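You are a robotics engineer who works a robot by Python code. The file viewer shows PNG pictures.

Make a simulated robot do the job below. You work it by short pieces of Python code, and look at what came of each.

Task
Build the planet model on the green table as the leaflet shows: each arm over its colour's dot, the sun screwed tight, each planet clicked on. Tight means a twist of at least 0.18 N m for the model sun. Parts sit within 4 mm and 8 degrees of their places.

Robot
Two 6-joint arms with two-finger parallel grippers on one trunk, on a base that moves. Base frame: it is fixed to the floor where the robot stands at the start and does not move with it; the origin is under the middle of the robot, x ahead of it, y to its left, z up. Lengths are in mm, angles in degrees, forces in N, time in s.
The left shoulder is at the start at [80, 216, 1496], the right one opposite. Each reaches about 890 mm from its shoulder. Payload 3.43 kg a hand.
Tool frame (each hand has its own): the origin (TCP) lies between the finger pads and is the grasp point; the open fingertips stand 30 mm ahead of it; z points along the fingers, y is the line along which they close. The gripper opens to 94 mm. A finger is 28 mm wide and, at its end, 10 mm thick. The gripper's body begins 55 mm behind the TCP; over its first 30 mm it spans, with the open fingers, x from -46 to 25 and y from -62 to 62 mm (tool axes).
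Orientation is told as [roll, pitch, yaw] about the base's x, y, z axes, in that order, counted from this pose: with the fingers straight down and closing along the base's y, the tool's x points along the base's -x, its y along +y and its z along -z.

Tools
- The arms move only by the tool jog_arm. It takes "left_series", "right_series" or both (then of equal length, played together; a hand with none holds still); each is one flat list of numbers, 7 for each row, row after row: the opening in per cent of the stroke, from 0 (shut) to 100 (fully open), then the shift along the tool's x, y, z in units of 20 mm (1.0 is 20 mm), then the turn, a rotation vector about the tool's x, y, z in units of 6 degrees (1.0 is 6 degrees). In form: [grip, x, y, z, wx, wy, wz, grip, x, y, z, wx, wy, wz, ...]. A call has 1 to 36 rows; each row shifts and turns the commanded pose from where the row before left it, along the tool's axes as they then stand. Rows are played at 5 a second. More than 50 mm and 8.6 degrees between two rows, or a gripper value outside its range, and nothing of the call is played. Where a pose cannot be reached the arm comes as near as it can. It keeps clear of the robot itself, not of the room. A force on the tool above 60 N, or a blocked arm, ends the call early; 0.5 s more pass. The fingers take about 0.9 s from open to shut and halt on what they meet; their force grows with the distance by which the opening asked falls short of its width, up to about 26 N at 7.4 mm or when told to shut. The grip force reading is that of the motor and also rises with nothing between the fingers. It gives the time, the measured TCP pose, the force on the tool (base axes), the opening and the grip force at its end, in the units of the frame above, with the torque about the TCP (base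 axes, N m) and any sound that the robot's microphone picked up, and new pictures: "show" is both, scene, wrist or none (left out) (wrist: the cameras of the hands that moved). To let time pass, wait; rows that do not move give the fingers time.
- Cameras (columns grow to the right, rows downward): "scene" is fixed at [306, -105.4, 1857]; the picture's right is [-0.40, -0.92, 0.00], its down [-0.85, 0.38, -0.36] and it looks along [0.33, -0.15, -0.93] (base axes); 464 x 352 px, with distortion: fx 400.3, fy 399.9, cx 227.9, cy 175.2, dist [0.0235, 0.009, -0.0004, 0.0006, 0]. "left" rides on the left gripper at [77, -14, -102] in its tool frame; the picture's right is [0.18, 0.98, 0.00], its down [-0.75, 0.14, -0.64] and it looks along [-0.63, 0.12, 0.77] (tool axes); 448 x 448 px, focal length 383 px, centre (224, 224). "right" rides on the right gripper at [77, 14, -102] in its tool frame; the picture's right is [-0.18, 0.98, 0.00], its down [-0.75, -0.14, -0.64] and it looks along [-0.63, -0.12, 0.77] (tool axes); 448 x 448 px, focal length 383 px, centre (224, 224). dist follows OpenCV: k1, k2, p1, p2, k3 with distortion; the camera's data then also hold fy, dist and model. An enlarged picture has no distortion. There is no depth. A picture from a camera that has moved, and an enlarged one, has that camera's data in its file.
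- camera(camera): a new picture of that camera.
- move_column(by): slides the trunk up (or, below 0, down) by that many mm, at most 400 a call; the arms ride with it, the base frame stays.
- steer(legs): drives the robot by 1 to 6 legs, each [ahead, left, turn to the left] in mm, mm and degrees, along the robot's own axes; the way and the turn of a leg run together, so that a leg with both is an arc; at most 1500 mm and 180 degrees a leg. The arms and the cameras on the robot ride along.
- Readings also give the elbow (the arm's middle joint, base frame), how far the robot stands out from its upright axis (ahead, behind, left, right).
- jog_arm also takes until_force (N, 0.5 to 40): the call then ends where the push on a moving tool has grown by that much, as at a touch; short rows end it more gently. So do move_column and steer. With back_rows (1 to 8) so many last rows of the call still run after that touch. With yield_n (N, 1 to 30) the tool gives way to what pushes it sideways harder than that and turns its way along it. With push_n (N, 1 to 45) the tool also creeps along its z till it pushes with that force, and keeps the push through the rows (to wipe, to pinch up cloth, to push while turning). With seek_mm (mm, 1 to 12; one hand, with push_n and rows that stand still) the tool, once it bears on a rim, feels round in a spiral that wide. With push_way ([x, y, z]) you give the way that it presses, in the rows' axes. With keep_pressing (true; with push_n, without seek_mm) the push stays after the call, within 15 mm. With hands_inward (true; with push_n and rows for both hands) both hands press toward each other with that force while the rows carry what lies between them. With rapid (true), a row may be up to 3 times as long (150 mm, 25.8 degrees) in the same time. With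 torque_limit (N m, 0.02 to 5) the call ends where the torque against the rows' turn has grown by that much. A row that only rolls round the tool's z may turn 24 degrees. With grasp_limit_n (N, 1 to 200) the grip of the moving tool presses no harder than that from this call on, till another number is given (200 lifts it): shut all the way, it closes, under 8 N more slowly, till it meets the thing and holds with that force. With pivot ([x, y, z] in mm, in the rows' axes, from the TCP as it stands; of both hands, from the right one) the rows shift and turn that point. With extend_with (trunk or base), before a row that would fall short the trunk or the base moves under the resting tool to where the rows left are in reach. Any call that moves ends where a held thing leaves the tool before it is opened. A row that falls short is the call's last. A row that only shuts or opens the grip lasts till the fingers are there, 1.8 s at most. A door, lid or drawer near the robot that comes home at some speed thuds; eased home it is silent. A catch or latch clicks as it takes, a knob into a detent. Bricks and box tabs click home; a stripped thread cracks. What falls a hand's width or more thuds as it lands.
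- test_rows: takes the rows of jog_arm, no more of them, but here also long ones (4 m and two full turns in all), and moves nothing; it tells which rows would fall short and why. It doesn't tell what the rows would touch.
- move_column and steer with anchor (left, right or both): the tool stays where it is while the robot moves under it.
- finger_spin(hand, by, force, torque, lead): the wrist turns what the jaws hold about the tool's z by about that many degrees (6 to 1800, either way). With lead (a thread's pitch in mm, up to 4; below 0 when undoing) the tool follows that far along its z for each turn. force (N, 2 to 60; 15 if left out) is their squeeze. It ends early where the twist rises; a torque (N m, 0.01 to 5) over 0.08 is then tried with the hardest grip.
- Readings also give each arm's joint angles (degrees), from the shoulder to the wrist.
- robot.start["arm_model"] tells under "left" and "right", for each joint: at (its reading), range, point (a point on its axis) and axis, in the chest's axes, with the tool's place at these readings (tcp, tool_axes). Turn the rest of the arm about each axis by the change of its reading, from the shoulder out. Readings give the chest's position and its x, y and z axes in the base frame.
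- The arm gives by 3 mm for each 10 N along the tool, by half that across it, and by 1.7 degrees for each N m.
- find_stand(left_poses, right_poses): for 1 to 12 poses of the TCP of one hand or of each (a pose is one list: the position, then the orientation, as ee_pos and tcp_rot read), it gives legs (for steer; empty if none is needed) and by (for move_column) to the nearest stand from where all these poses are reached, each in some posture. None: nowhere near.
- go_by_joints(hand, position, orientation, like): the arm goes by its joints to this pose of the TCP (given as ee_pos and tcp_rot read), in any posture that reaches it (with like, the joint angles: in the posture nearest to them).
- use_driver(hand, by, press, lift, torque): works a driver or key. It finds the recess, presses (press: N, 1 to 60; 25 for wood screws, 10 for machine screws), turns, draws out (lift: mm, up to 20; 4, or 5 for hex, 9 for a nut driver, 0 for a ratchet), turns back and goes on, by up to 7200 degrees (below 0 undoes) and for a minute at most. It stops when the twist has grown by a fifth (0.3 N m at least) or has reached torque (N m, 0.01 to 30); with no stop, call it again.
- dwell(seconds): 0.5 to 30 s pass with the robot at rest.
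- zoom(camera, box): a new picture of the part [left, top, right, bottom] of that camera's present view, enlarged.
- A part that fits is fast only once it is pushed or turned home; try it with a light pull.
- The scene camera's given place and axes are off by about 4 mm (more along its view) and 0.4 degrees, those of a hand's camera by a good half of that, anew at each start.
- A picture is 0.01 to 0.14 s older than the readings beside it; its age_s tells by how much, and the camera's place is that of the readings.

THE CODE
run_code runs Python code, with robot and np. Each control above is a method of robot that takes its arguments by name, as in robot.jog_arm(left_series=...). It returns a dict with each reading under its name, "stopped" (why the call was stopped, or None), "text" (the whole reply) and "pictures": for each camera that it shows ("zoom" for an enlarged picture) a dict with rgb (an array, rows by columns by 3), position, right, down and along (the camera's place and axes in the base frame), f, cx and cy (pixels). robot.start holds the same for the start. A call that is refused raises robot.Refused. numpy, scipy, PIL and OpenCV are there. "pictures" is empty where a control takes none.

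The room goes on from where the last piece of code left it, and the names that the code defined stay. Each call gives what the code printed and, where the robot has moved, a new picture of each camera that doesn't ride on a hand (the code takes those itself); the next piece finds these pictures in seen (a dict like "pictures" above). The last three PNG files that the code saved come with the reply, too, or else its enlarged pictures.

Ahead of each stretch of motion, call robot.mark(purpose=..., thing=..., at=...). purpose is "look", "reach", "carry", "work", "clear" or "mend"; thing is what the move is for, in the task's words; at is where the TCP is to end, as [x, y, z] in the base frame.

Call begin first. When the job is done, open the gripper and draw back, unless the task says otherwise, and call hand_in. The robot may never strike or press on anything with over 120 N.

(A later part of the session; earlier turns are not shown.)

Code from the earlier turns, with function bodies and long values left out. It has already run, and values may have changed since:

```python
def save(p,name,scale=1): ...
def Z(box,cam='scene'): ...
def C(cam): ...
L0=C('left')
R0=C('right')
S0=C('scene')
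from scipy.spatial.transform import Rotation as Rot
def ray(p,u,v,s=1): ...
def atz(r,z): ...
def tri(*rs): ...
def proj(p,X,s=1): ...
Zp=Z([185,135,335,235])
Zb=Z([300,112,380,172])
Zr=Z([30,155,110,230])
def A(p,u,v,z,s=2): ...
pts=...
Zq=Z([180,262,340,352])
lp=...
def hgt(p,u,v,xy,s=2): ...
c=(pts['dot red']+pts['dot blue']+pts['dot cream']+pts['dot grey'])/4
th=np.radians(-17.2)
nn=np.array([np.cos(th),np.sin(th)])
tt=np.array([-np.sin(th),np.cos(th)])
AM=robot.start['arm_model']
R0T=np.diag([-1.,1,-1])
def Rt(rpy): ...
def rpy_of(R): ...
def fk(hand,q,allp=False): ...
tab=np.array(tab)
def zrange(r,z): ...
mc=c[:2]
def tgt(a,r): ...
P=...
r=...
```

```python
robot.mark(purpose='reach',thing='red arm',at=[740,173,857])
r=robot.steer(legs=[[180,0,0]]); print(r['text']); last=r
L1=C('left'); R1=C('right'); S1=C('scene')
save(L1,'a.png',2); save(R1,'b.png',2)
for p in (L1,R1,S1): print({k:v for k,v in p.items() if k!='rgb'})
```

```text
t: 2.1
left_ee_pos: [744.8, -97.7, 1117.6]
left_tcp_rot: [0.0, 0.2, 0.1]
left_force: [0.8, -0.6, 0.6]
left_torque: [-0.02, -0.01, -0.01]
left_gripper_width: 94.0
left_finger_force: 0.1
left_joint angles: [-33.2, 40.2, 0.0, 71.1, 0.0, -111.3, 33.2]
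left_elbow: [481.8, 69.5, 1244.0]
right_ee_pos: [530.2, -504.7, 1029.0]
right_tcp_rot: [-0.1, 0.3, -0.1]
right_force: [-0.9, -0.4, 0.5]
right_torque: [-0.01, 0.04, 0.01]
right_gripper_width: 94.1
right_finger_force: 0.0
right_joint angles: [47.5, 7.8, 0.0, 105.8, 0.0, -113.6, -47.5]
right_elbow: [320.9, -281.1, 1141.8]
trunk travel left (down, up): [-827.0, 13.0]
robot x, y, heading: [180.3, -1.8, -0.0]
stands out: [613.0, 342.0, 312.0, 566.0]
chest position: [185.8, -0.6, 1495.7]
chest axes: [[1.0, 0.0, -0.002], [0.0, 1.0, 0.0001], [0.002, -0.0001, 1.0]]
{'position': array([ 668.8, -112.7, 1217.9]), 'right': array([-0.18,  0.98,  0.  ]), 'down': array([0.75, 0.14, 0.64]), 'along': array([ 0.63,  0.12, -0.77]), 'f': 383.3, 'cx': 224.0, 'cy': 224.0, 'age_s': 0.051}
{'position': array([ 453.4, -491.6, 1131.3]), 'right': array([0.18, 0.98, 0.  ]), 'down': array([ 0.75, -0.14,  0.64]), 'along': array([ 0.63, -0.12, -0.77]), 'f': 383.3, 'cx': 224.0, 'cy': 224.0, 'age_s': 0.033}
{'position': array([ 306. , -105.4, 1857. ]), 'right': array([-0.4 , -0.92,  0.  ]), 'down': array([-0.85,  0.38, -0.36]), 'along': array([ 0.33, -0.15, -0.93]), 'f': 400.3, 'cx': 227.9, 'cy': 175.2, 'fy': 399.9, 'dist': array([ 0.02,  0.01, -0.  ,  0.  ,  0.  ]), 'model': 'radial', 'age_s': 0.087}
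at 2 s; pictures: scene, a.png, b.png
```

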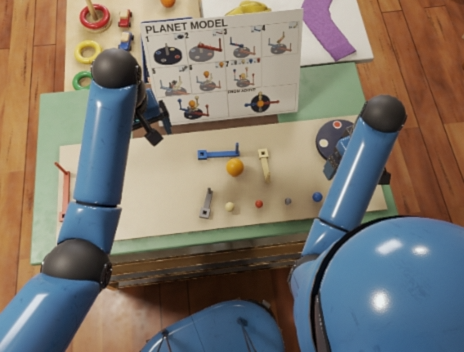

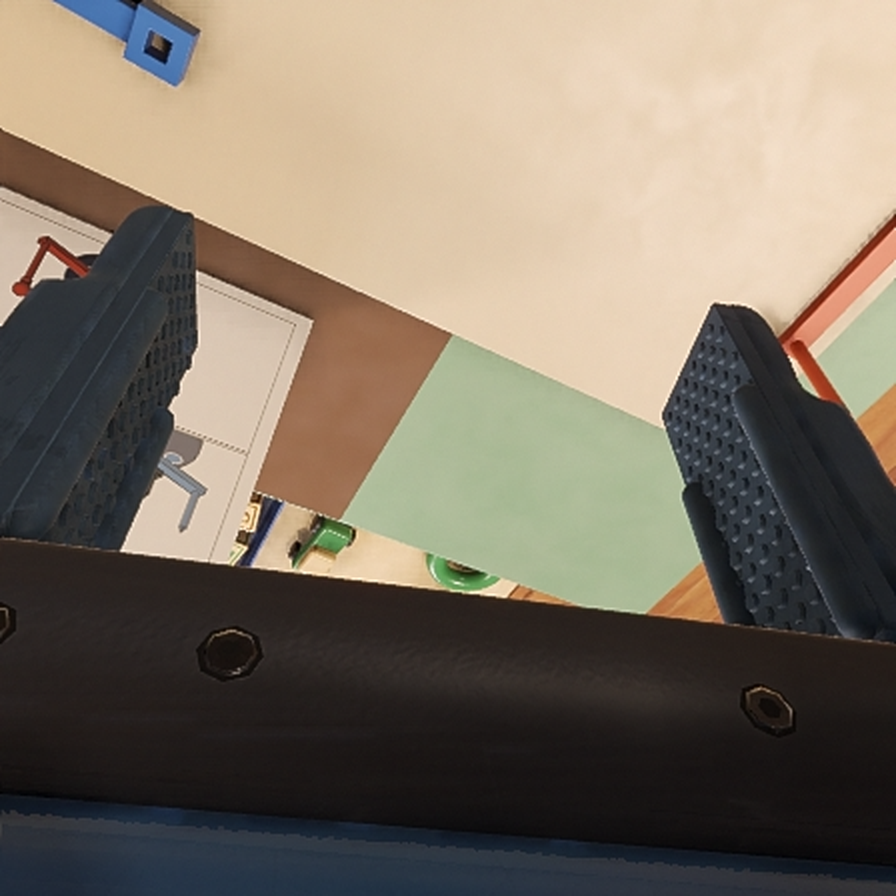

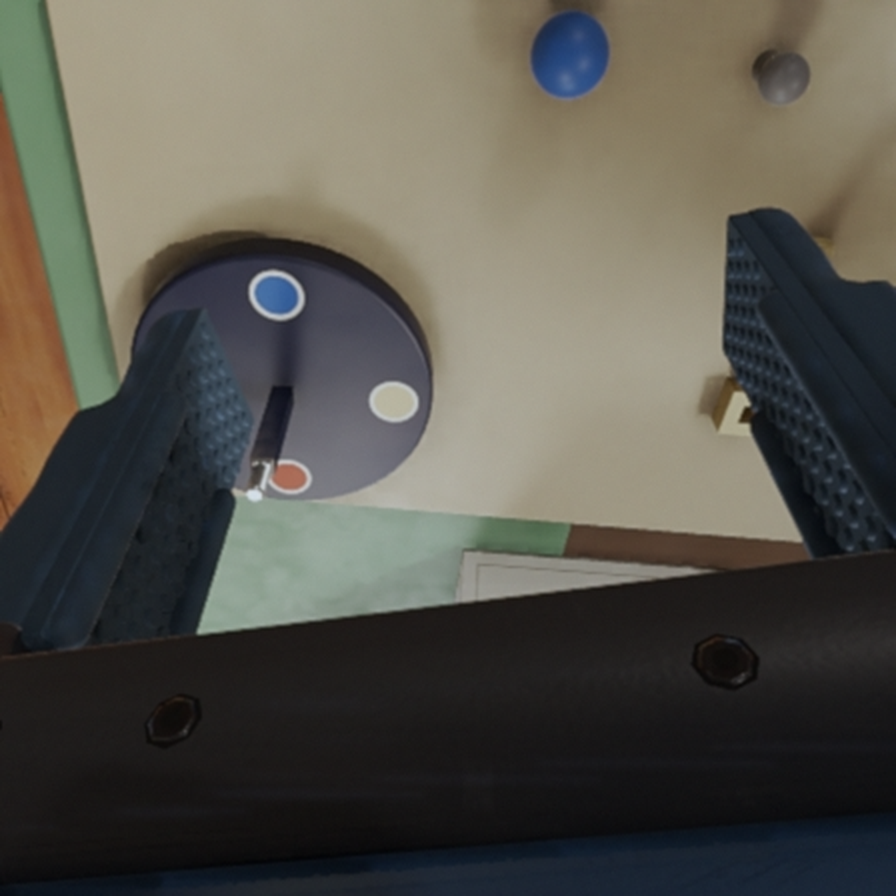

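```python
print('blue pl',tri(ray(R0,602,450,2),ray(R1,570,55,2)))
print('blue dot',tri(ray(R0,380,571,2),ray(R1,277,295,2)))
print('blue dot S',tri(ray(Zb,538,531,2),ray(R1,277,295,2)))
print('dots',A(R1,277,295,840),A(R1,394,401,840),A(R1,289,477,840))
print('stud',tri(ray(Zb,561,205,2),ray(R1,254,494,2)))
print('blue hub',A(L1,158,47,838),pts['blue hub'])
print('grey hub',A(L0,286,115,838),pts['grey hub'])
print('red foot',A(L1,797,347,833),A(L0,684,546,833),pts['red postfoot'],tri(ray(L1,797,347,2),ray(L0,684,546,2)))
print('leaflet corner',tri(ray(L1,313,320,2),ray(L0,297,526,2)),tri(ray(L1,313,320,2),ray(S0,320,252,2)))
ZR1=Z([55,105,225,275],'right'); save(ZR1,'a.png',2)
ZL1=Z([20,0,110,90],'left'); save(ZL1,'b.png',2)

def pose(hand,r=None):
    r=r or last
    return np.array(r[hand+'_ee_pos'],float),Rt(r[hand+'_tcp_rot'])
def rows_from(poses,grips,p0,R0_):
    out=[];p,R=p0,R0_
    for (q,S),g in zip(poses,grips):
        d=R.T@(q-p)/20; w=Rot.from_matrix(R.T@S).as_rotvec(degrees=True)/6
        out+=[float(np.clip(g,0,100)),*map(float,d),*map(float,w)]; p,R=q,S
    return out
from scipy.spatial.transform import Slerp
from scipy.ndimage import gaussian_filter1d
def path(p0,R0_,wps,step=36,astep=7.5,rnd=0.5,nmin=2):
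    """wps: list of (pos,R); rounded corners, eased ends"""
    ps=[np.array(p0,float)]+[np.array(w[0],float) for w in wps]; Rs=[R0_]+[w[1] for w in wps]
    T=[0]
    for i in range(1,len(ps)):
        a=np.degrees(Rot.from_matrix(Rs[i-1].T@Rs[i]).magnitude())
        T.append(T[-1]+max(np.linalg.norm(ps[i]-ps[i-1])/step,a/astep,1e-3))
    T=np.array(T); tt_=np.linspace(0,T[-1],601)
    Pp=np.stack([np.interp(tt_,T,[p[k] for p in ps]) for k in range(3)],1)
    if len(ps)>2 and rnd>0:
        ext=np.vstack([2*Pp[0]-Pp[:0:-1],Pp,2*Pp[-1]-Pp[-2::-1]])
        Pp=gaussian_filter1d(ext,rnd/T[-1]*600,axis=0)[600:1201]; Pp[-1]=ps[-1]
    sl=Slerp(T,Rot.from_matrix(Rs))
    n=nmin
    while True:
        w=np.array([min(1,(i+1)*0.4,(n-i)*0.33) for i in range(n)])
        if w.sum()>=T[-1]: break
        n+=1
    s=np.clip(np.cumsum(w)/w.sum()*T[-1],0,T[-1])
    return [(np.array([np.interp(x,tt_,Pp[:,k]) for k in range(3)]),sl(x).as_matrix()) for x in s]
cmd={'left':(np.array([744.8,-98,1117.3]),Rt([0,0.1,0])),'right':pose('right')}
grip={'left':100,'right':100}
log=[]
def brief(r,hand='left'):
    print('t',r['t'],'stop',r['stopped'],'| pos',r[hand+'_ee_pos'],'rot',r[hand+'_tcp_rot'],'F',r[hand+'_force'],'T',r[hand+'_torque'],'w',r[hand+'_gripper_width'],'ff',r[hand+'_finger_force'],'q',r[hand+'_joint angles'],'chest',r['chest position'])
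    known=('t:','left_','right_','trunk travel','robot x','stands out','chest ')
    for l in r['text'].split('\n'):
        if not l.startswith(known) or 'mean' in l: print('   >',l)
def move(wps,g=None,hand='left',test=False,step=36,astep=7.5,rnd=0.5,nmin=2,hold=0,**kw):
    global last
    p0,R0_=cmd[hand]
    wps=[(w[0],Rt([0,0,w[1]]) if np.isscalar(w[1]) else w[1]) for w in wps]
    ps=path(p0,R0_,wps,step,astep,rnd,nmin); ps+=[ps[-1]]*hold
    g=grip[hand] if g is None else g
    gs=[g(i,len(ps)) for i in range(len(ps))] if callable(g) else [g]*len(ps)
    rows=rows_from(ps,gs,p0,R0_)
    if test:
        print(len(ps),'rows:',robot.test_rows(**{hand+'_series':rows})['text']); return ps
    r=robot.jog_arm(**{hand+'_series':rows},**kw); last=r; grip[hand]=gs[-1]
    cmd[hand]=ps[-1] if not r['stopped'] else (pose(hand,r)[0],ps[-1][1])
    log.append((hand,ps[-1],r)); brief(r,hand); print('   cmd',ps[-1][0],len(ps),'rows')
    return r
_=move([([734,170,925],-17.4)],g=55,test=True)
```

```text
blue pl (array([ 527.11, -461.44,  834.16]), [0.0, 0.0])
blue dot (array([ 600.9 , -595.46,  829.56]), [0.1, 0.1])
blue dot S (array([ 583.92, -582.08,  859.32]), [3.53, 3.53])
dots [ 595.81 -591.97  840.  ] [ 659.24 -555.9   840.  ] [ 696.25 -619.61  840.  ]
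stud (array([ 632.77, -596.56,  921.92]), [2.33, 2.33])
blue hub [ 773.67 -225.01  838.  ] [ 759.34 -226.33  838.  ]
grey hub [ 608.05 -167.1   838.  ] [ 599.52 -167.67  838.  ]
red foot [870.86 135.06 833.  ] [861.78 136.39 833.  ] [856.23 136.58 832.  ] (array([882.06, 149.24, 811.95]), [0.52, 0.52])
leaflet corner (array([ 920.08, -148.35,  807.88]), [0.71, 0.71]) (array([ 847.9 , -142.56,  917.58]), [5.45, 5.45])
11 rows: every row is in reach
at 2 s; pictures: scene, a.png, b.png
```

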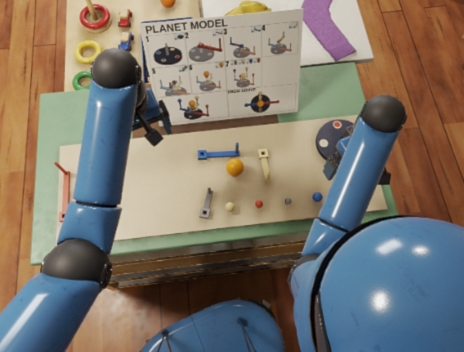

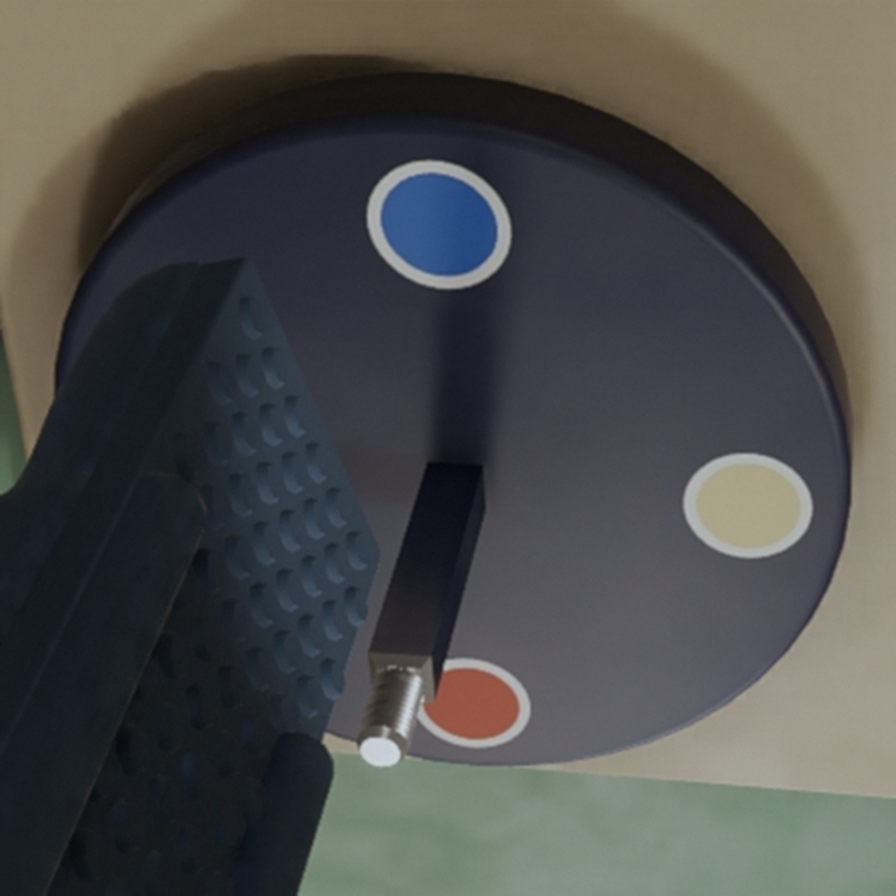

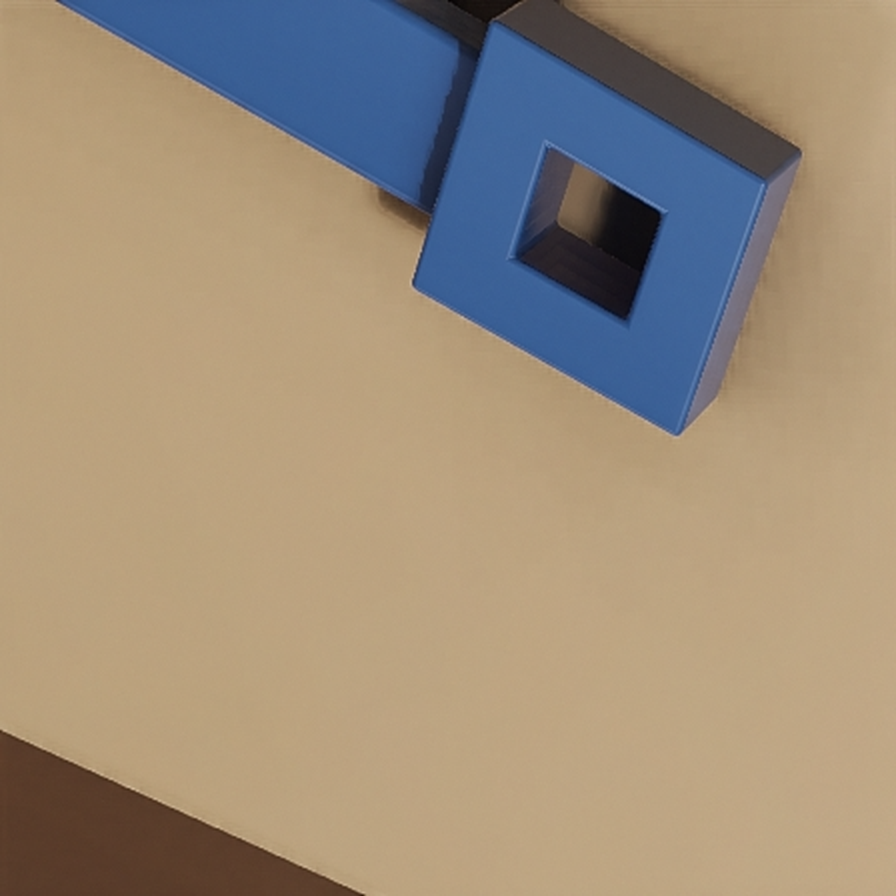

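```python
robot.mark(purpose='reach',thing='red arm',at=[755,175,846])
r=move([([753,160,965],-17.4),([754,175,915],-17.4)],g=55)
L2=C('left'); save(L2,'a.png',2); print({k:v for k,v in L2.items() if k!='rgb'})
def ZL(X,half,cam='left',ref=None):
    ref=ref or C(cam); u,v=proj(ref,X)
    u=np.clip(u,half,448-half); v=np.clip(v,half,448-half)
    return Z([int(round(u-half)),int(round(v-half)),int(round(u-half))+2*half,int(round(v-half))+2*half],cam)
Z2=ZL([755,175,826],56); save(Z2,'b.png',2)
```

```text
t 4.9 stop None | pos [749.5, 177.2, 915.3] rot [-0.1, 0.0, -17.3] F [0.6, 0.9, -0.4] T [-0.01, -0.03, 0.02] w 51.7 ff 0.0 q [-4.5, 22.5, 0.0, 64.4, 0.1, -87.0, -12.9] chest [183.1, 0.8, 1495.8]
   > left joints allow a turn about the tool's z of: [160.0, -180.0]
   cmd [754. 175. 915.] 12 rows
{'position': array([ 674.8,  185.2, 1017.7]), 'right': array([ 0.12,  0.99, -0.  ]), 'down': array([ 0.76, -0.09,  0.64]), 'along': array([ 0.64, -0.08, -0.77]), 'f': 383.3, 'cx': 224.0, 'cy': 224.0, 'age_s': 0.047}
at 5 s; pictures: scene, a.png, b.png
```

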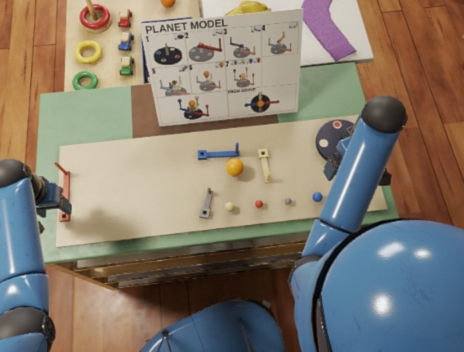

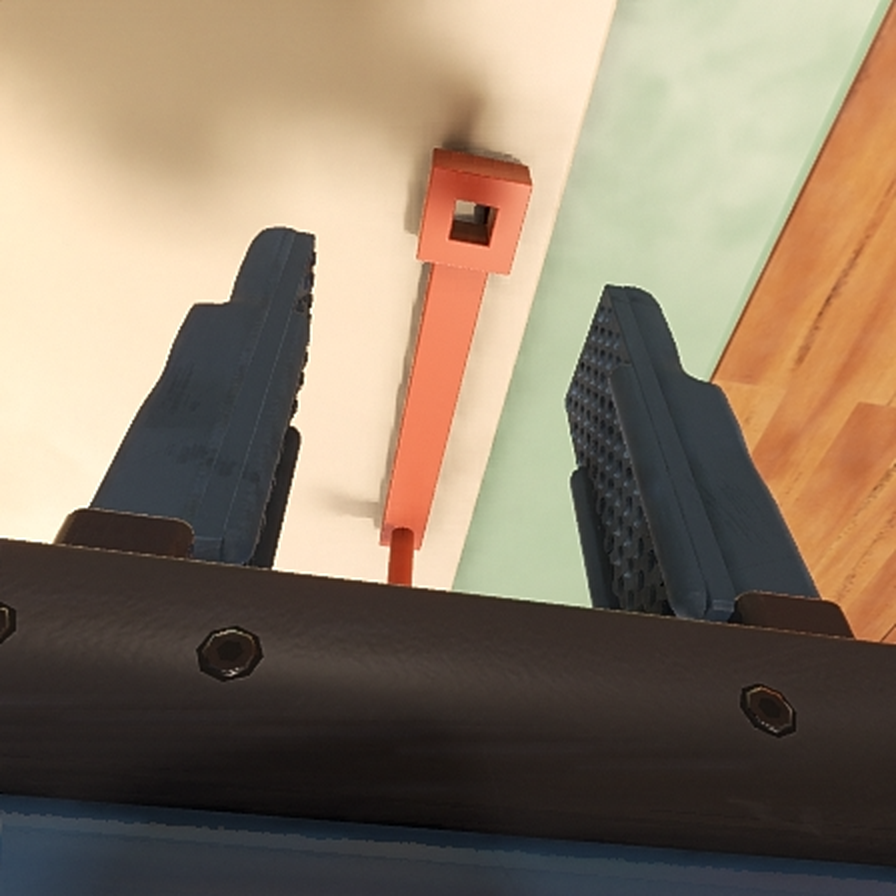

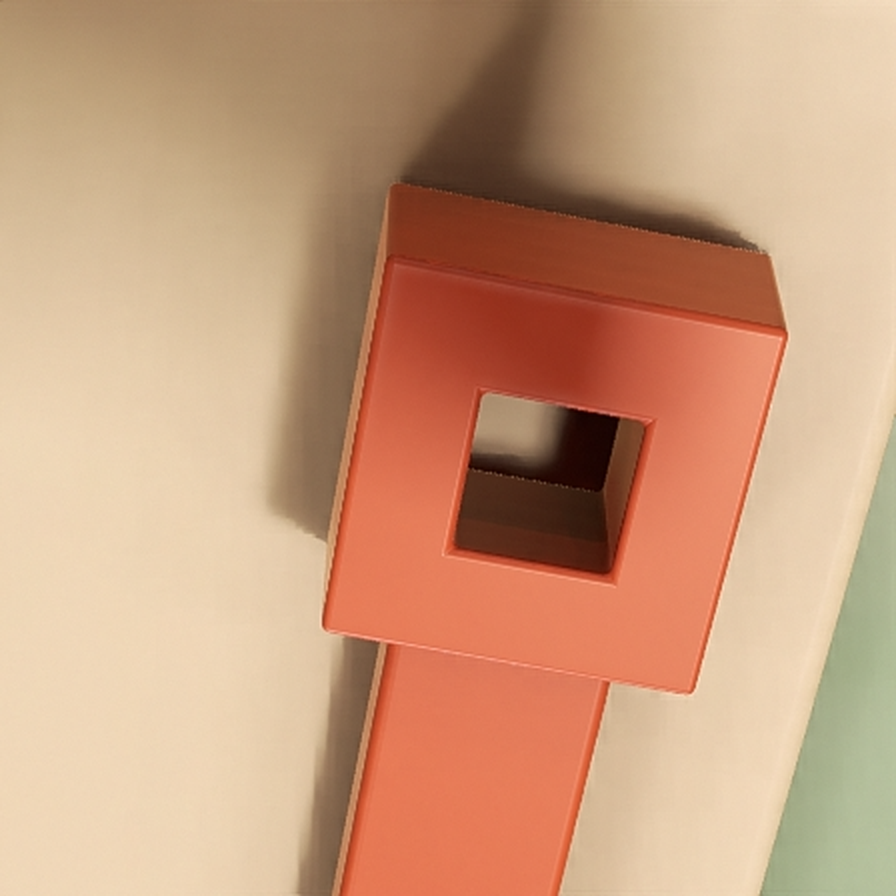

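```python
cmd['left']=(np.array([750.5,176.5,915.3]),cmd['left'][1])
np.set_printoptions(precision=4,suppress=True)
for p,yaw,tc in [(L0,0,[558.8,-97.7,1118.3]),(L1,0,[744.8,-97.7,1117.6]),(L2,-17.4,[749.5,177.2,915.3])]:
    R=Rt([0,0,yaw]); print(R.T@(p['position']-np.array(tc)),R.T@p['right'],R.T@p['down'],R.T@p['along'])
np.set_printoptions(precision=2,suppress=True)
al=np.array([-0.6301,0.1182,0.7675]); al/=np.linalg.norm(al); ri=np.array([al[1],-al[0],0]); ri/=np.linalg.norm(ri); dn=np.cross(al,ri)
CAM={'pos':np.array([77,-14.4,-102.]),'right':ri,'down':dn,'along':al}
def H(p):
    """picture with its camera in the hand frame: x away from camera, y left, z up, origin TCP"""
    q=dict(p); q['position']=R0T@CAM['pos']
    for k in ('right','down','along'): q[k]=R0T@CAM[k]
    return q
cs=[(389,258),(787,331),(693,694),(322,630)]
for z in (820,826,832):
    X=np.array([A(H(Z2),*q,z-915.3) for q in cs]); print(z,X.mean(0),[round(np.linalg.norm(X[i]-X[i-1]),2) for i in range(4)])
print('foot',tri(ray(L1,797,347,2),ray(L0,684,546,2),ray(L2,403,533,2)))
print('tipR',tri(ray(H(L1),717,303,2),(lambda o,d:(o+[0,21.15,0],d))(*ray(H(L2),608,284,2))))
print('tipRb',tri(ray(H(L1),663,415,2),(lambda o,d:(o+[0,21.15,0],d))(*ray(H(L2),566,403,2))))
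print('tipL',tri(ray(H(L1),193,213,2),(lambda o,d:(o-[0,21.15,0],d))(*ray(H(L2),315,234,2))))
print([A(H(L1),*q,-30) for q in [(717,303),(663,415),(193,213)]],[A(H(L2),*q,-30) for q in [(608,284),(566,403),(315,234)]])
F2a=Z([260,130,350,220],'left'); F2b=Z([100,105,190,195],'left'); save(F2a,'a.png',2); save(F2b,'b.png',2)
Z2e=Z([160,220,240,300],'left'); save(Z2e,'c.png',2)
```

```text
[  75.7  -14.1 -102.4] [0.1847 0.9828 0.0002] [-0.7543  0.1419 -0.641 ] [-0.6301  0.1182  0.7675]
[  76.   -15.  -100.3] [ 0.1836  0.983  -0.0015] [-0.7547  0.14   -0.641 ] [-0.6299  0.1189  0.7675]
[  73.6741  -14.7044 -102.4   ] [0.1836 0.983  0.0019] [-0.7545  0.1422 -0.6407] [-0.63    0.1162  0.7679]
820 [  6.28   8.04 -95.3 ] [np.float64(26.27), np.float64(26.3), np.float64(26.38), np.float64(26.51)]
826 [  3.74   7.36 -89.3 ] [np.float64(25.47), np.float64(25.5), np.float64(25.57), np.float64(25.7)]
832 [  1.21   6.68 -83.3 ] [np.float64(24.68), np.float64(24.7), np.float64(24.77), np.float64(24.89)]
foot (array([876.94, 144.33, 819.45]), [1.15, 1.84, 0.79])
tipR (array([-16.76,  47.78, -24.67]), [0.0, 0.0])
tipRb (array([ 11.63,  48.38, -26.54]), [0.3, 0.3])
tipL (array([-15.64, -48.03, -26.58]), [0.02, 0.02])
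[array([-14.22,  50.4 , -30.  ]), array([ 13.63,  49.98, -30.  ]), array([-13.99, -48.92, -30.  ])] [array([-14.22,  28.36, -30.  ]), array([ 14.39,  28.42, -30.  ]), array([-14.03, -27.21, -30.  ])]
at 5 s; pictures: a.png, b.png, c.png
```

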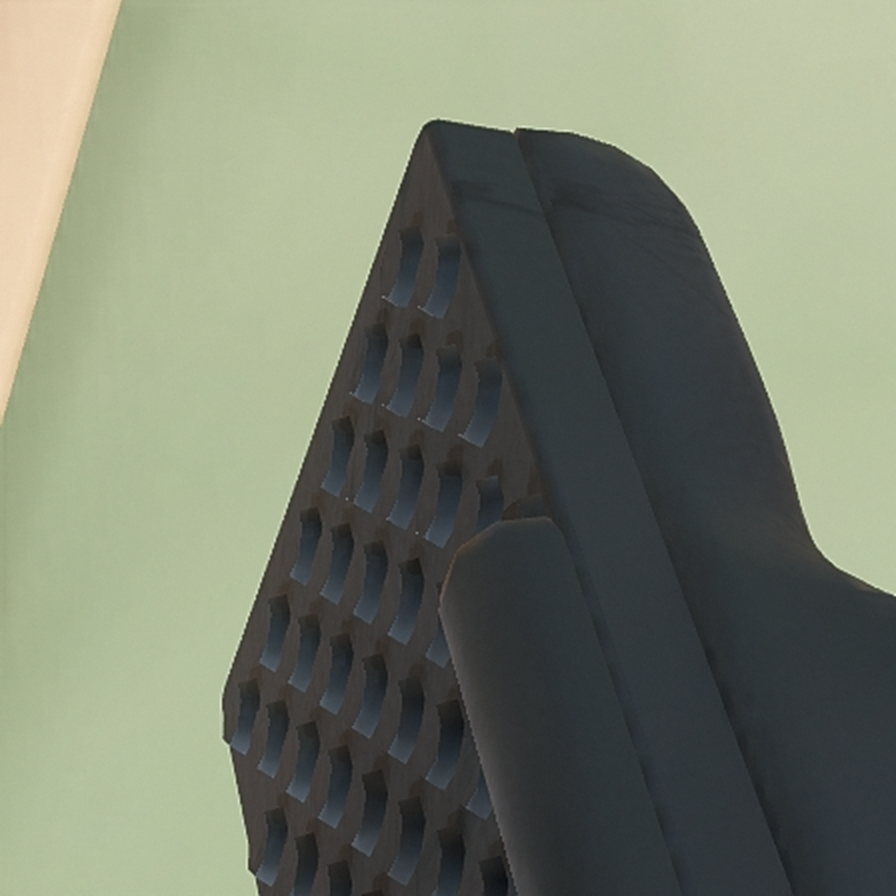

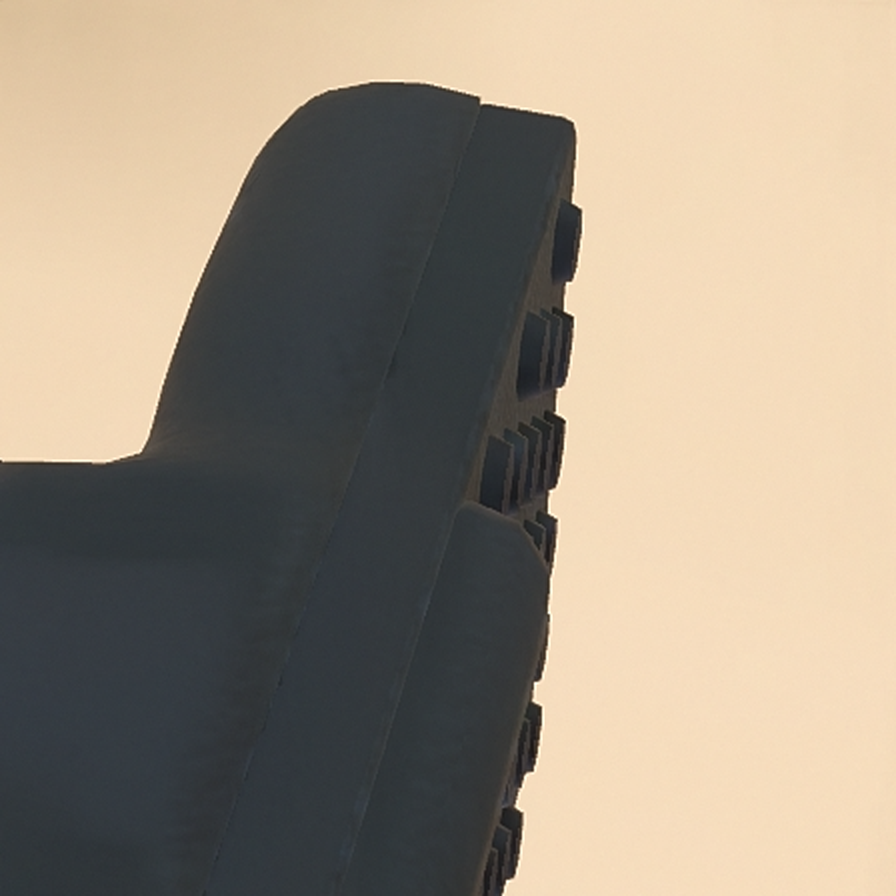

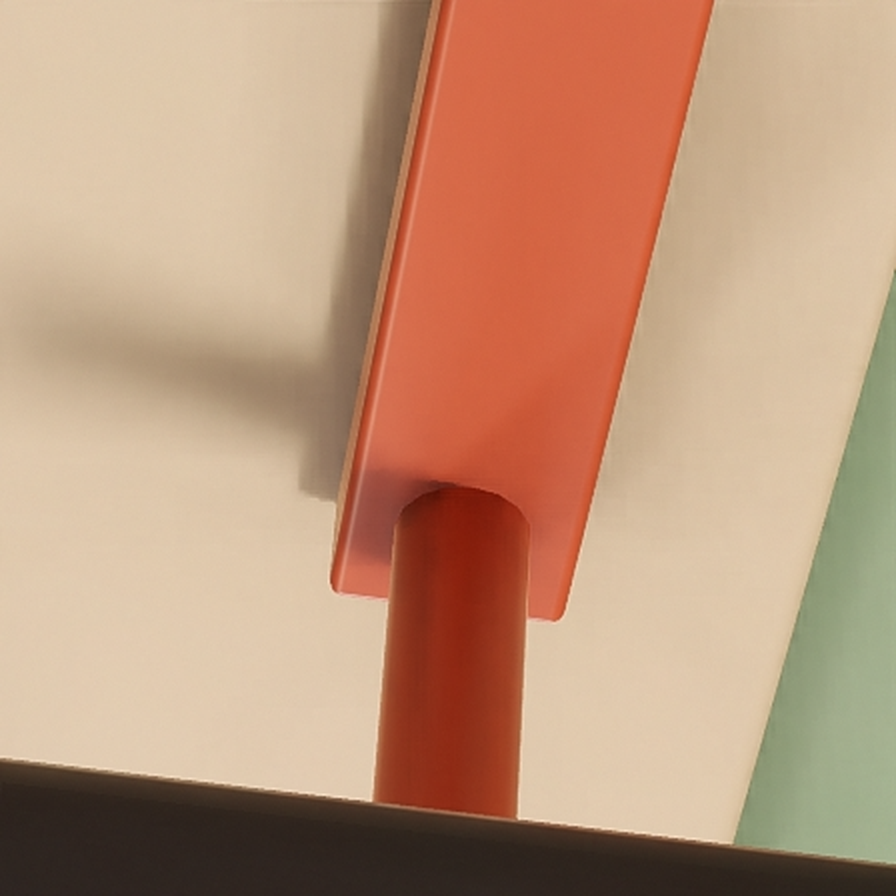

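```python
CAM['pos']=np.array([75.3,-14.6,-100.3])
def Rz(a): return Rot.from_euler('z',a,degrees=True).as_matrix()
hubc=np.mean([A(H(Z2),*q,826-915.3) for q in cs],0)
end=np.mean([A(H(Z2e),*q,820-915.3) for q in [(329,592),(564,623)]],0)
print(hubc,end,np.degrees(np.arctan2(*(end-hubc)[1::-1])))
yaw=-17.4+np.degrees(np.arctan2(*(end-hubc)[1::-1]))
P2=cmd['left'][0].copy()
t=P2+Rz(-17.4)@hubc; t[2]=872
r=move([(t,yaw)],g=50,step=25)
L3=C('left'); save(L3,'a.png',2)
Z3=ZL([0,0,-46],64,ref=H(L3)); save(Z3,'b.png',2); P3=t.copy(); print(L3['position'])
```

```text
[  4.73   6.97 -89.3 ] [136.64   6.85 -95.3 ] -0.05078860227204495
t 6.1 stop None | pos [758.0, 181.8, 873.8] rot [0.0, 0.0, -17.3] F [-0.1, -0.3, -0.7] T [0.0, 0.02, 0.04] w 46.9 ff 0.0 q [-3.8, 26.6, 0.0, 50.0, 0.1, -76.7, -13.6] chest [182.8, 0.8, 1495.8]
   > left joints allow a turn about the tool's z of: [150.0, -180.0]
   cmd [757.09 181.74 872.  ] 4 rows
[680.6 192.  976.1]
at 6 s; pictures: scene, a.png, b.png
```

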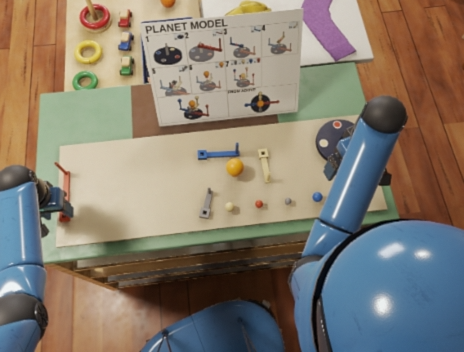

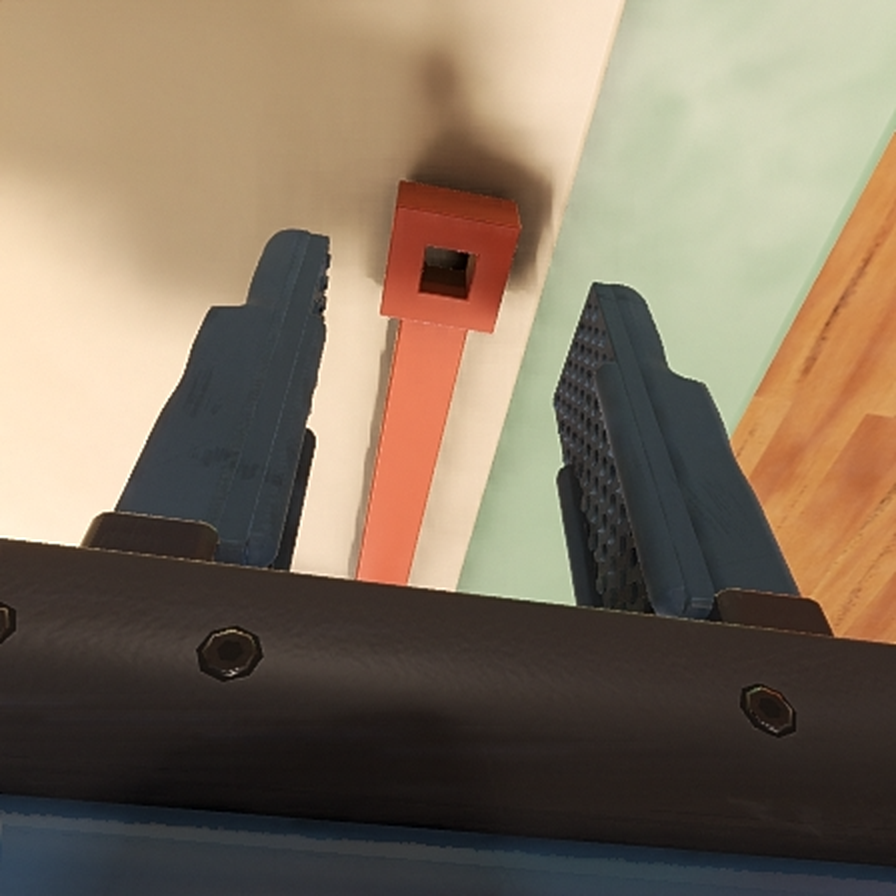

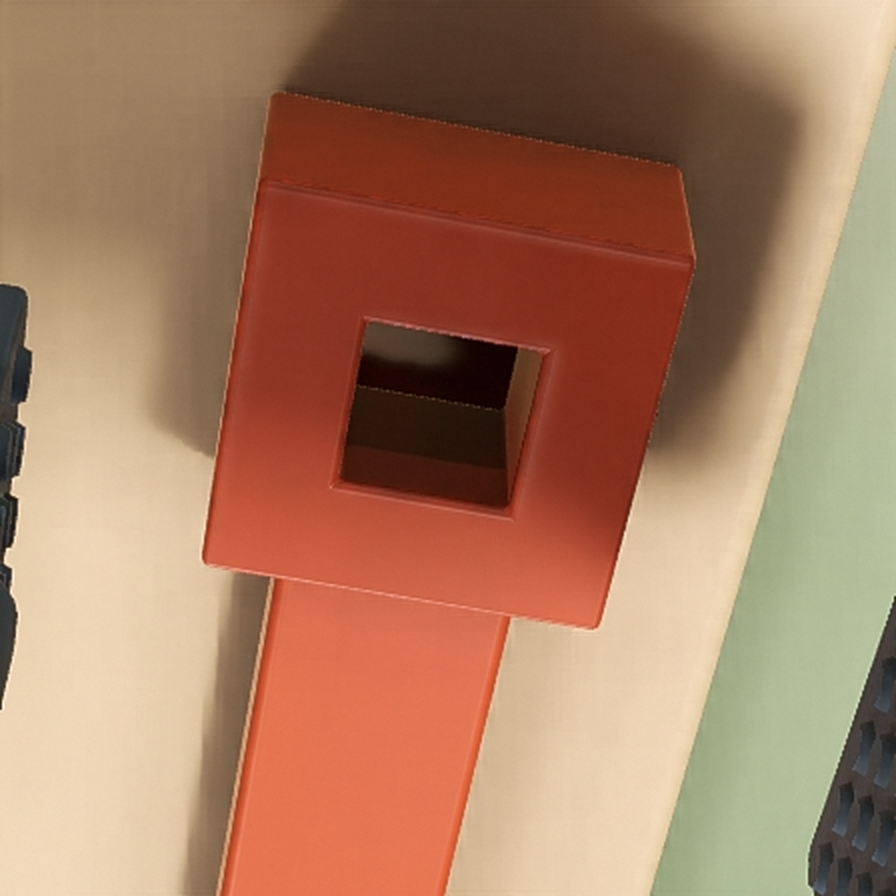

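```python
cs3=[(260,179),(696,258),(599,631),(201,564)]
def sq(p,cs,z):
    X=np.array([A(H(p),*q,z) for q in cs]); e=[X[i]-X[i-1] for i in range(4)]
    ang=np.mean([((np.degrees(np.arctan2(d[1],d[0]))+45)%90)-45 for d in e])
    return X.mean(0),np.array([np.linalg.norm(d) for d in e]),round(ang,2)
for z in (820,823,826,829,832):
    a=sq(Z2,cs,z-P2[2]); b=sq(Z3,cs3,z-P3[2])
    print(z,P2+Rz(-17.4)@a[0],a[1].mean().round(2),P3+Rz(-17.4)@b[0],b[1].mean().round(2),b[0],b[2])
print(hgt(H(Z3),271,91,A(H(Z3),260,179,-46)),hgt(H(Z3),681,166,A(H(Z3),696,258,-46)))
print(sq(Z3,[(367,322),(547,353),(510,510),(338,482)],-46))
```

```text
820 [759.71 181.63 820.  ] 26.14 [758.04 181.03 820.  ] 26.24 [  1.12  -0.39 -52.  ] -0.14
823 [758.4  181.68 823.  ] 25.74 [756.52 181.22 823.  ] 25.72 [ -0.39  -0.67 -49.  ] -0.14
826 [757.09 181.74 826.  ] 25.34 [755.  181.4 826. ] 25.21 [ -1.89  -0.95 -46.  ] -0.14
829 [755.78 181.79 829.  ] 24.93 [753.48 181.58 829.  ] 24.69 [ -3.4   -1.23 -43.  ] -0.14
832 [754.47 181.84 832.  ] 24.53 [751.96 181.76 832.  ] 24.17 [ -4.9   -1.51 -40.  ] -0.14
(np.float64(-59.2), [0.01, 0.01]) (np.float64(-59.3), [0.03, 0.03])
(array([ -1.86,  -0.85, -46.  ]), array([10.55, 10.71, 10.53, 10.65]), np.float64(0.04))
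at 6 s; pictures: none, as the robot has not moved
```

```python
def setgrip(g,hand='left',n=1,**kw):
    global last
    r=robot.jog_arm(**{hand+'_series':[g,0,0,0,0,0,0]*n},**kw); grip[hand]=g; last=r; brief(r,hand); return r
t=P3+Rz(-17.4)@np.array([0.4,-0.5,0]); t[2]=842.5
r=move([(t,-17.5)],g=42,step=15,until_force=6)
if not r['stopped']:
    Z4=ZL([0,0,-22],72,ref=H(L3)); save(Z4,'a.png',2)
    r=setgrip(0)
    Z5=ZL([0,0,-22],72,ref=H(L3)); save(Z5,'b.png',2)
    L5=C('left'); save(L5,'c.png',2)
```

```text
t 7.8 stop None | pos [758.1, 182.0, 843.5] rot [0.0, 0.0, -17.3] F [-0.3, -0.1, 0.3] T [0.0, 0.02, -0.03] w 40.0 ff 0.1 q [-3.9, 30.2, 0.0, 38.0, 0.1, -68.3, -13.5] chest [182.9, 0.8, 1495.8]
   > left joints allow a turn about the tool's z of: [150.0, -180.0]
   cmd [757.33 181.14 842.5 ] 4 rows
t 8.5 stop None | pos [758.4, 182.0, 843.3] rot [0.0, 0.0, -17.3] F [0.3, 0.0, -0.4] T [0.0, -0.04, -0.01] w 25.5 ff 25.8 q [-3.9, 30.4, 0.0, 37.7, 0.1, -68.1, -13.5] chest [182.8, 0.8, 1495.8]
   > left_mean force: [0.56, -0.01, 0.08]
   > right_mean force: [-0.4, -0.26, -0.13]
   > left joints allow a turn about the tool's z of: [150.0, -180.0]
at 9 s; pictures: scene, a.png, b.png, c.png
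```

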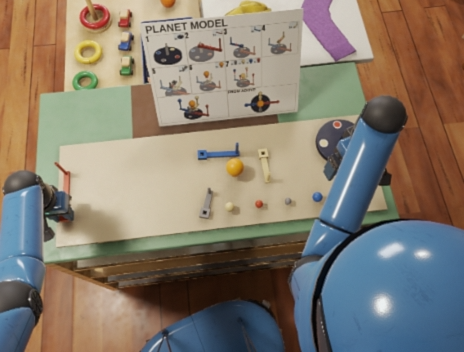

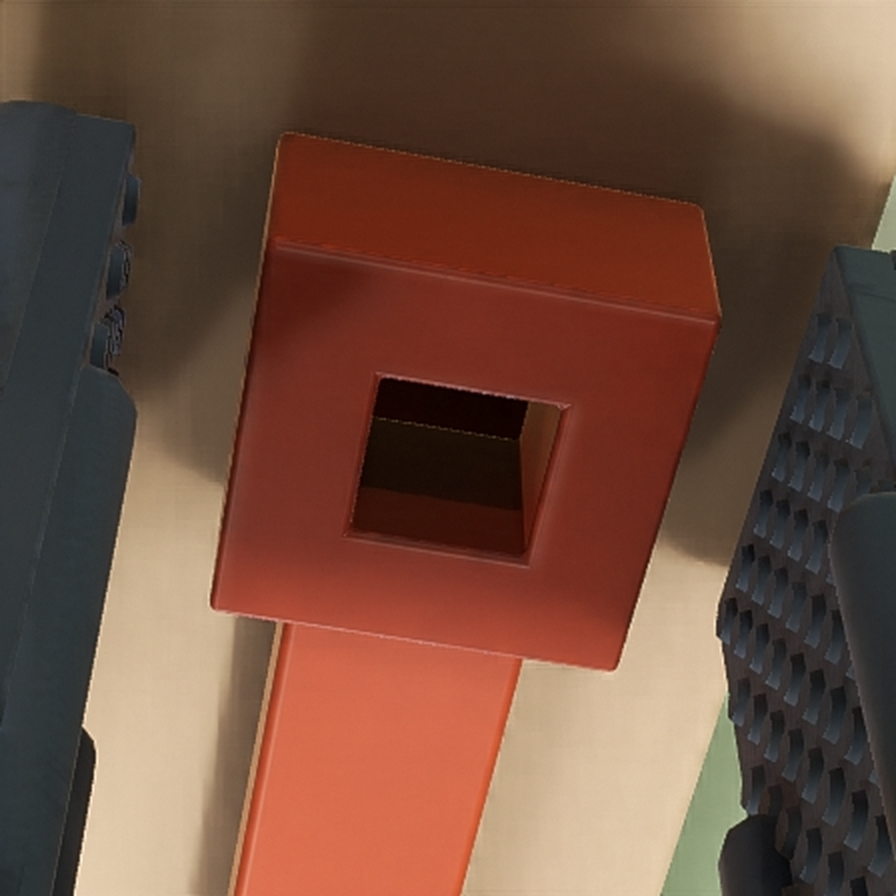

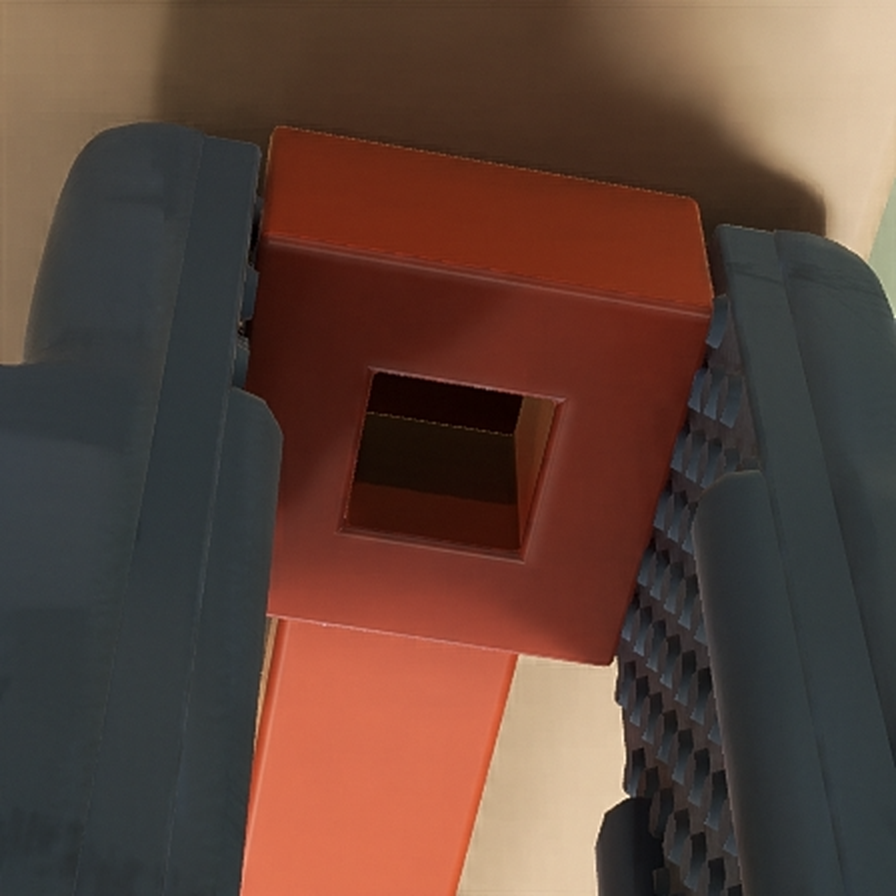

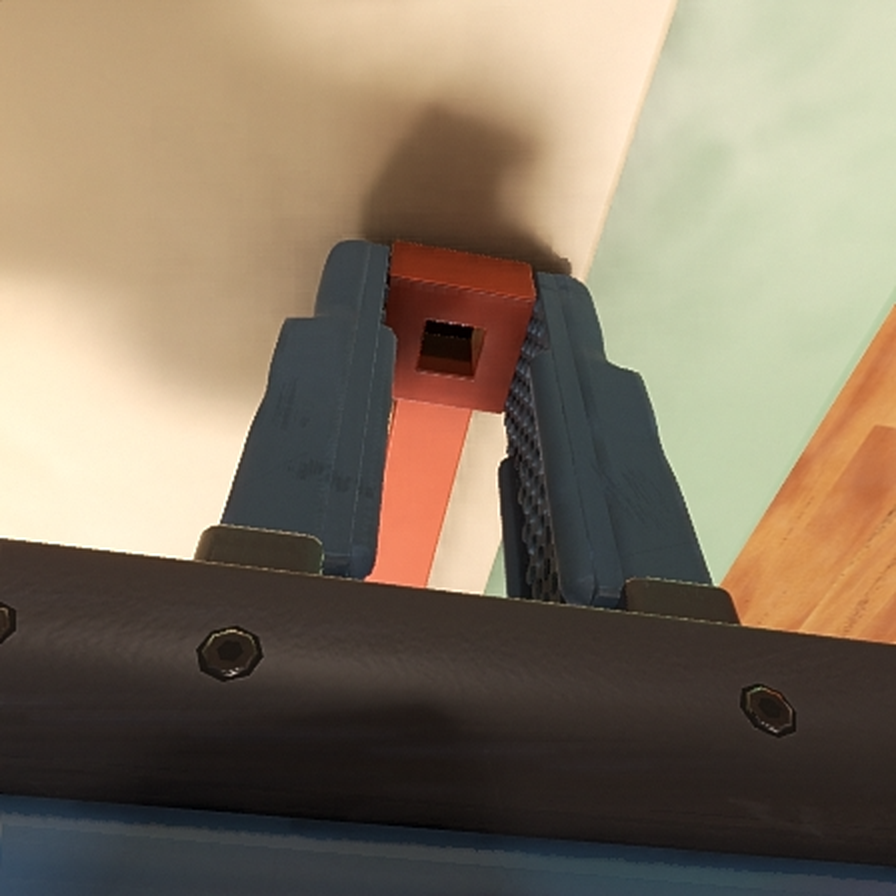

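```python
def sqfit(p,cs,size):
    c0,e,a=sq(p,cs,-20); o=H(p)['position']; return o+(c0-o)*size/e.mean(),a,e*size/e.mean()
print('before grip',sqfit(Z4,[(270,237),(723,318),(617,672),(209,608)],26))
robot.mark(purpose='carry',thing='red arm',at=[652,-610,864])
p=cmd['left'][0]
r=move([(p+[-3,-2,45],-16),([692,111,988],8.6)],g=0)
Z6=ZL([0,0,-22],72,ref=H(L3)); save(Z6,'a.png',2)
Zq2=Z([130,232,290,352]); save(Zq2,'b.png',2)
```

```text
before grip (array([  0.66,   0.44, -20.52]), np.float64(-0.42), array([25.9 , 26.06, 25.84, 26.19]))
t 10.3 stop None | pos [692.6, 109.9, 987.9] rot [0.3, -0.1, 8.6] F [-0.2, -0.4, 0.2] T [0.01, 0.01, -0.04] w 25.3 ff 26.2 q [-13.9, 14.1, 0.0, 89.8, -0.3, -103.9, 22.4] chest [182.8, 0.6, 1495.8]
   > left joints allow a turn about the tool's z of: [190.0, -150.0]
   cmd [692. 111. 988.] 7 rows
at 10 s; pictures: scene, a.png, b.png
```

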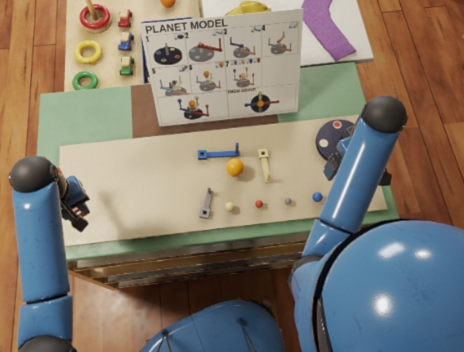

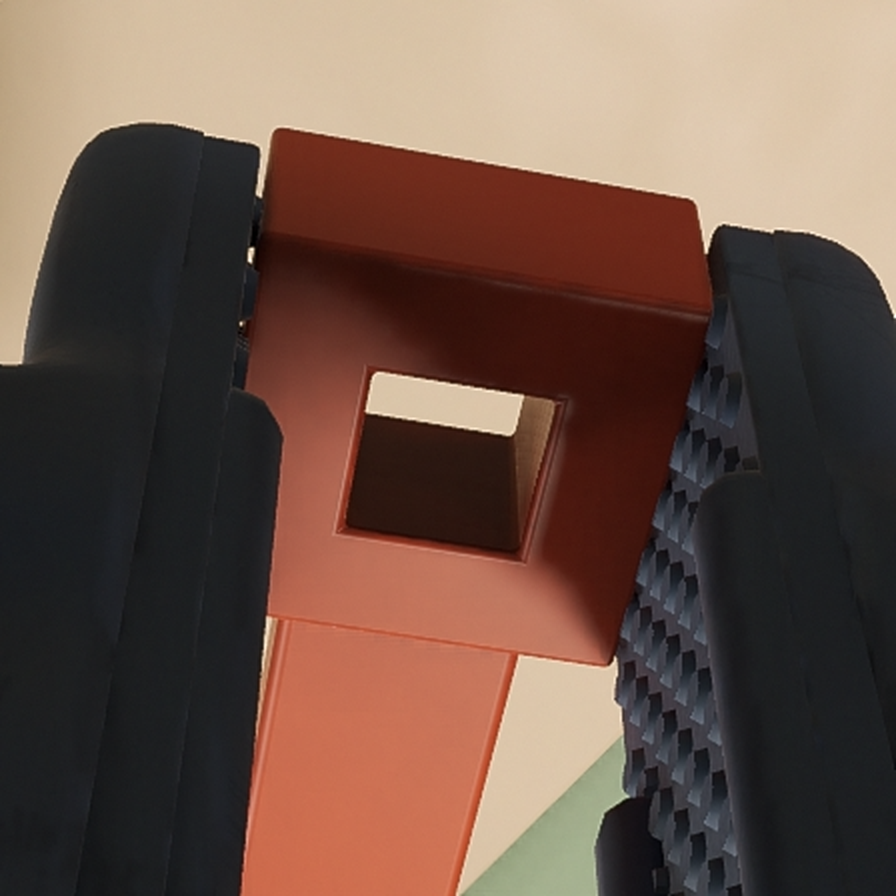

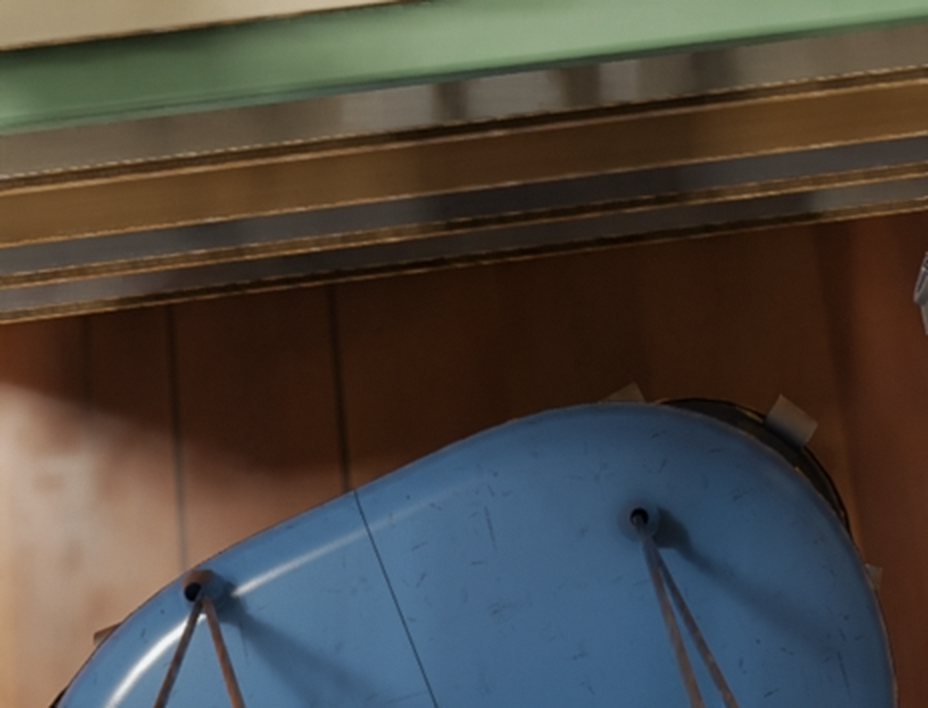

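```python
out=[A(Zq2,*q,250)[:2]-[180,0] for q in [(70,695),(130,615),(210,558),(355,490),(470,435),(590,403),(700,415),(800,480),(880,620)]]+[A(Zq2,*q,90)[:2]-[180,0] for q in [(635,383),(781,395),(818,424),(94,637)]]
out=np.array(out); print(out)
out=np.vstack([out,out*[1,-1]])
B=262*nn-440*tt; thB=np.radians(-24)
V=lambda th: np.array([[np.sin(th),-(1-np.cos(th))],[1-np.cos(th),np.sin(th)]])/th
leg=np.linalg.solve(V(thB),B-np.array([182,0])); print(B,leg)
for s in np.linspace(0.1,1,10):
    c_=np.array([182,0])+V(thB*s)@leg*s; Rr=Rz(-24*s)[:2,:2]
    l=c_+Rr@[510,111]; rr=c_+Rr@[345,-504]
    print(round(s,1),c_,'front u',((c_+out@Rr.T)@nn).max().round(),'left',l@nn//1,l@tt//1,'right',rr@nn//1,rr@tt//1)
```

```text
[[ 195.52  208.77]
 [ 224.51  157.96]
 [ 235.86   98.99]
 [ 236.6    -2.28]
 [ 237.81  -84.32]
 [ 224.35 -164.81]
 [ 188.11 -228.19]
 [ 124.9  -270.88]
 [  27.82 -280.71]
 [ 233.65 -206.45]
 [ 183.1  -300.28]
 [ 154.11 -316.08]
 [ 231.01  212.21]]
[ 120.17 -497.8 ] [  43.34 -503.45]
0.1 [185.28 -50.42] front u 471.0 left 656.0 244.0 right 654.0 -393.0
0.2 [ 186.44 -100.93] front u 480.0 left 682.0 176.0 right 653.0 -460.0
0.3 [ 185.49 -151.45] front u 488.0 left 704.0 108.0 right 649.0 -527.0
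0.4 [ 182.42 -201.89] front u 493.0 left 724.0 38.0 right 642.0 -593.0
0.5 [ 177.25 -252.15] front u 495.0 left 741.0 -32.0 right 633.0 -660.0
0.6 [ 169.97 -302.15] front u 495.0 left 755.0 -103.0 right 620.0 -725.0
0.7 [ 160.61 -351.8 ] front u 496.0 left 766.0 -175.0 right 605.0 -791.0
0.8 [ 149.17 -401.02] front u 502.0 left 774.0 -246.0 right 588.0 -855.0
0.9 [ 135.68 -449.71] front u 511.0 left 779.0 -318.0 right 567.0 -919.0
1.0 [ 120.17 -497.8 ] front u 518.0 left 781.0 -391.0 right 544.0 -982.0
at 10 s; pictures: none, as the robot has not moved
```

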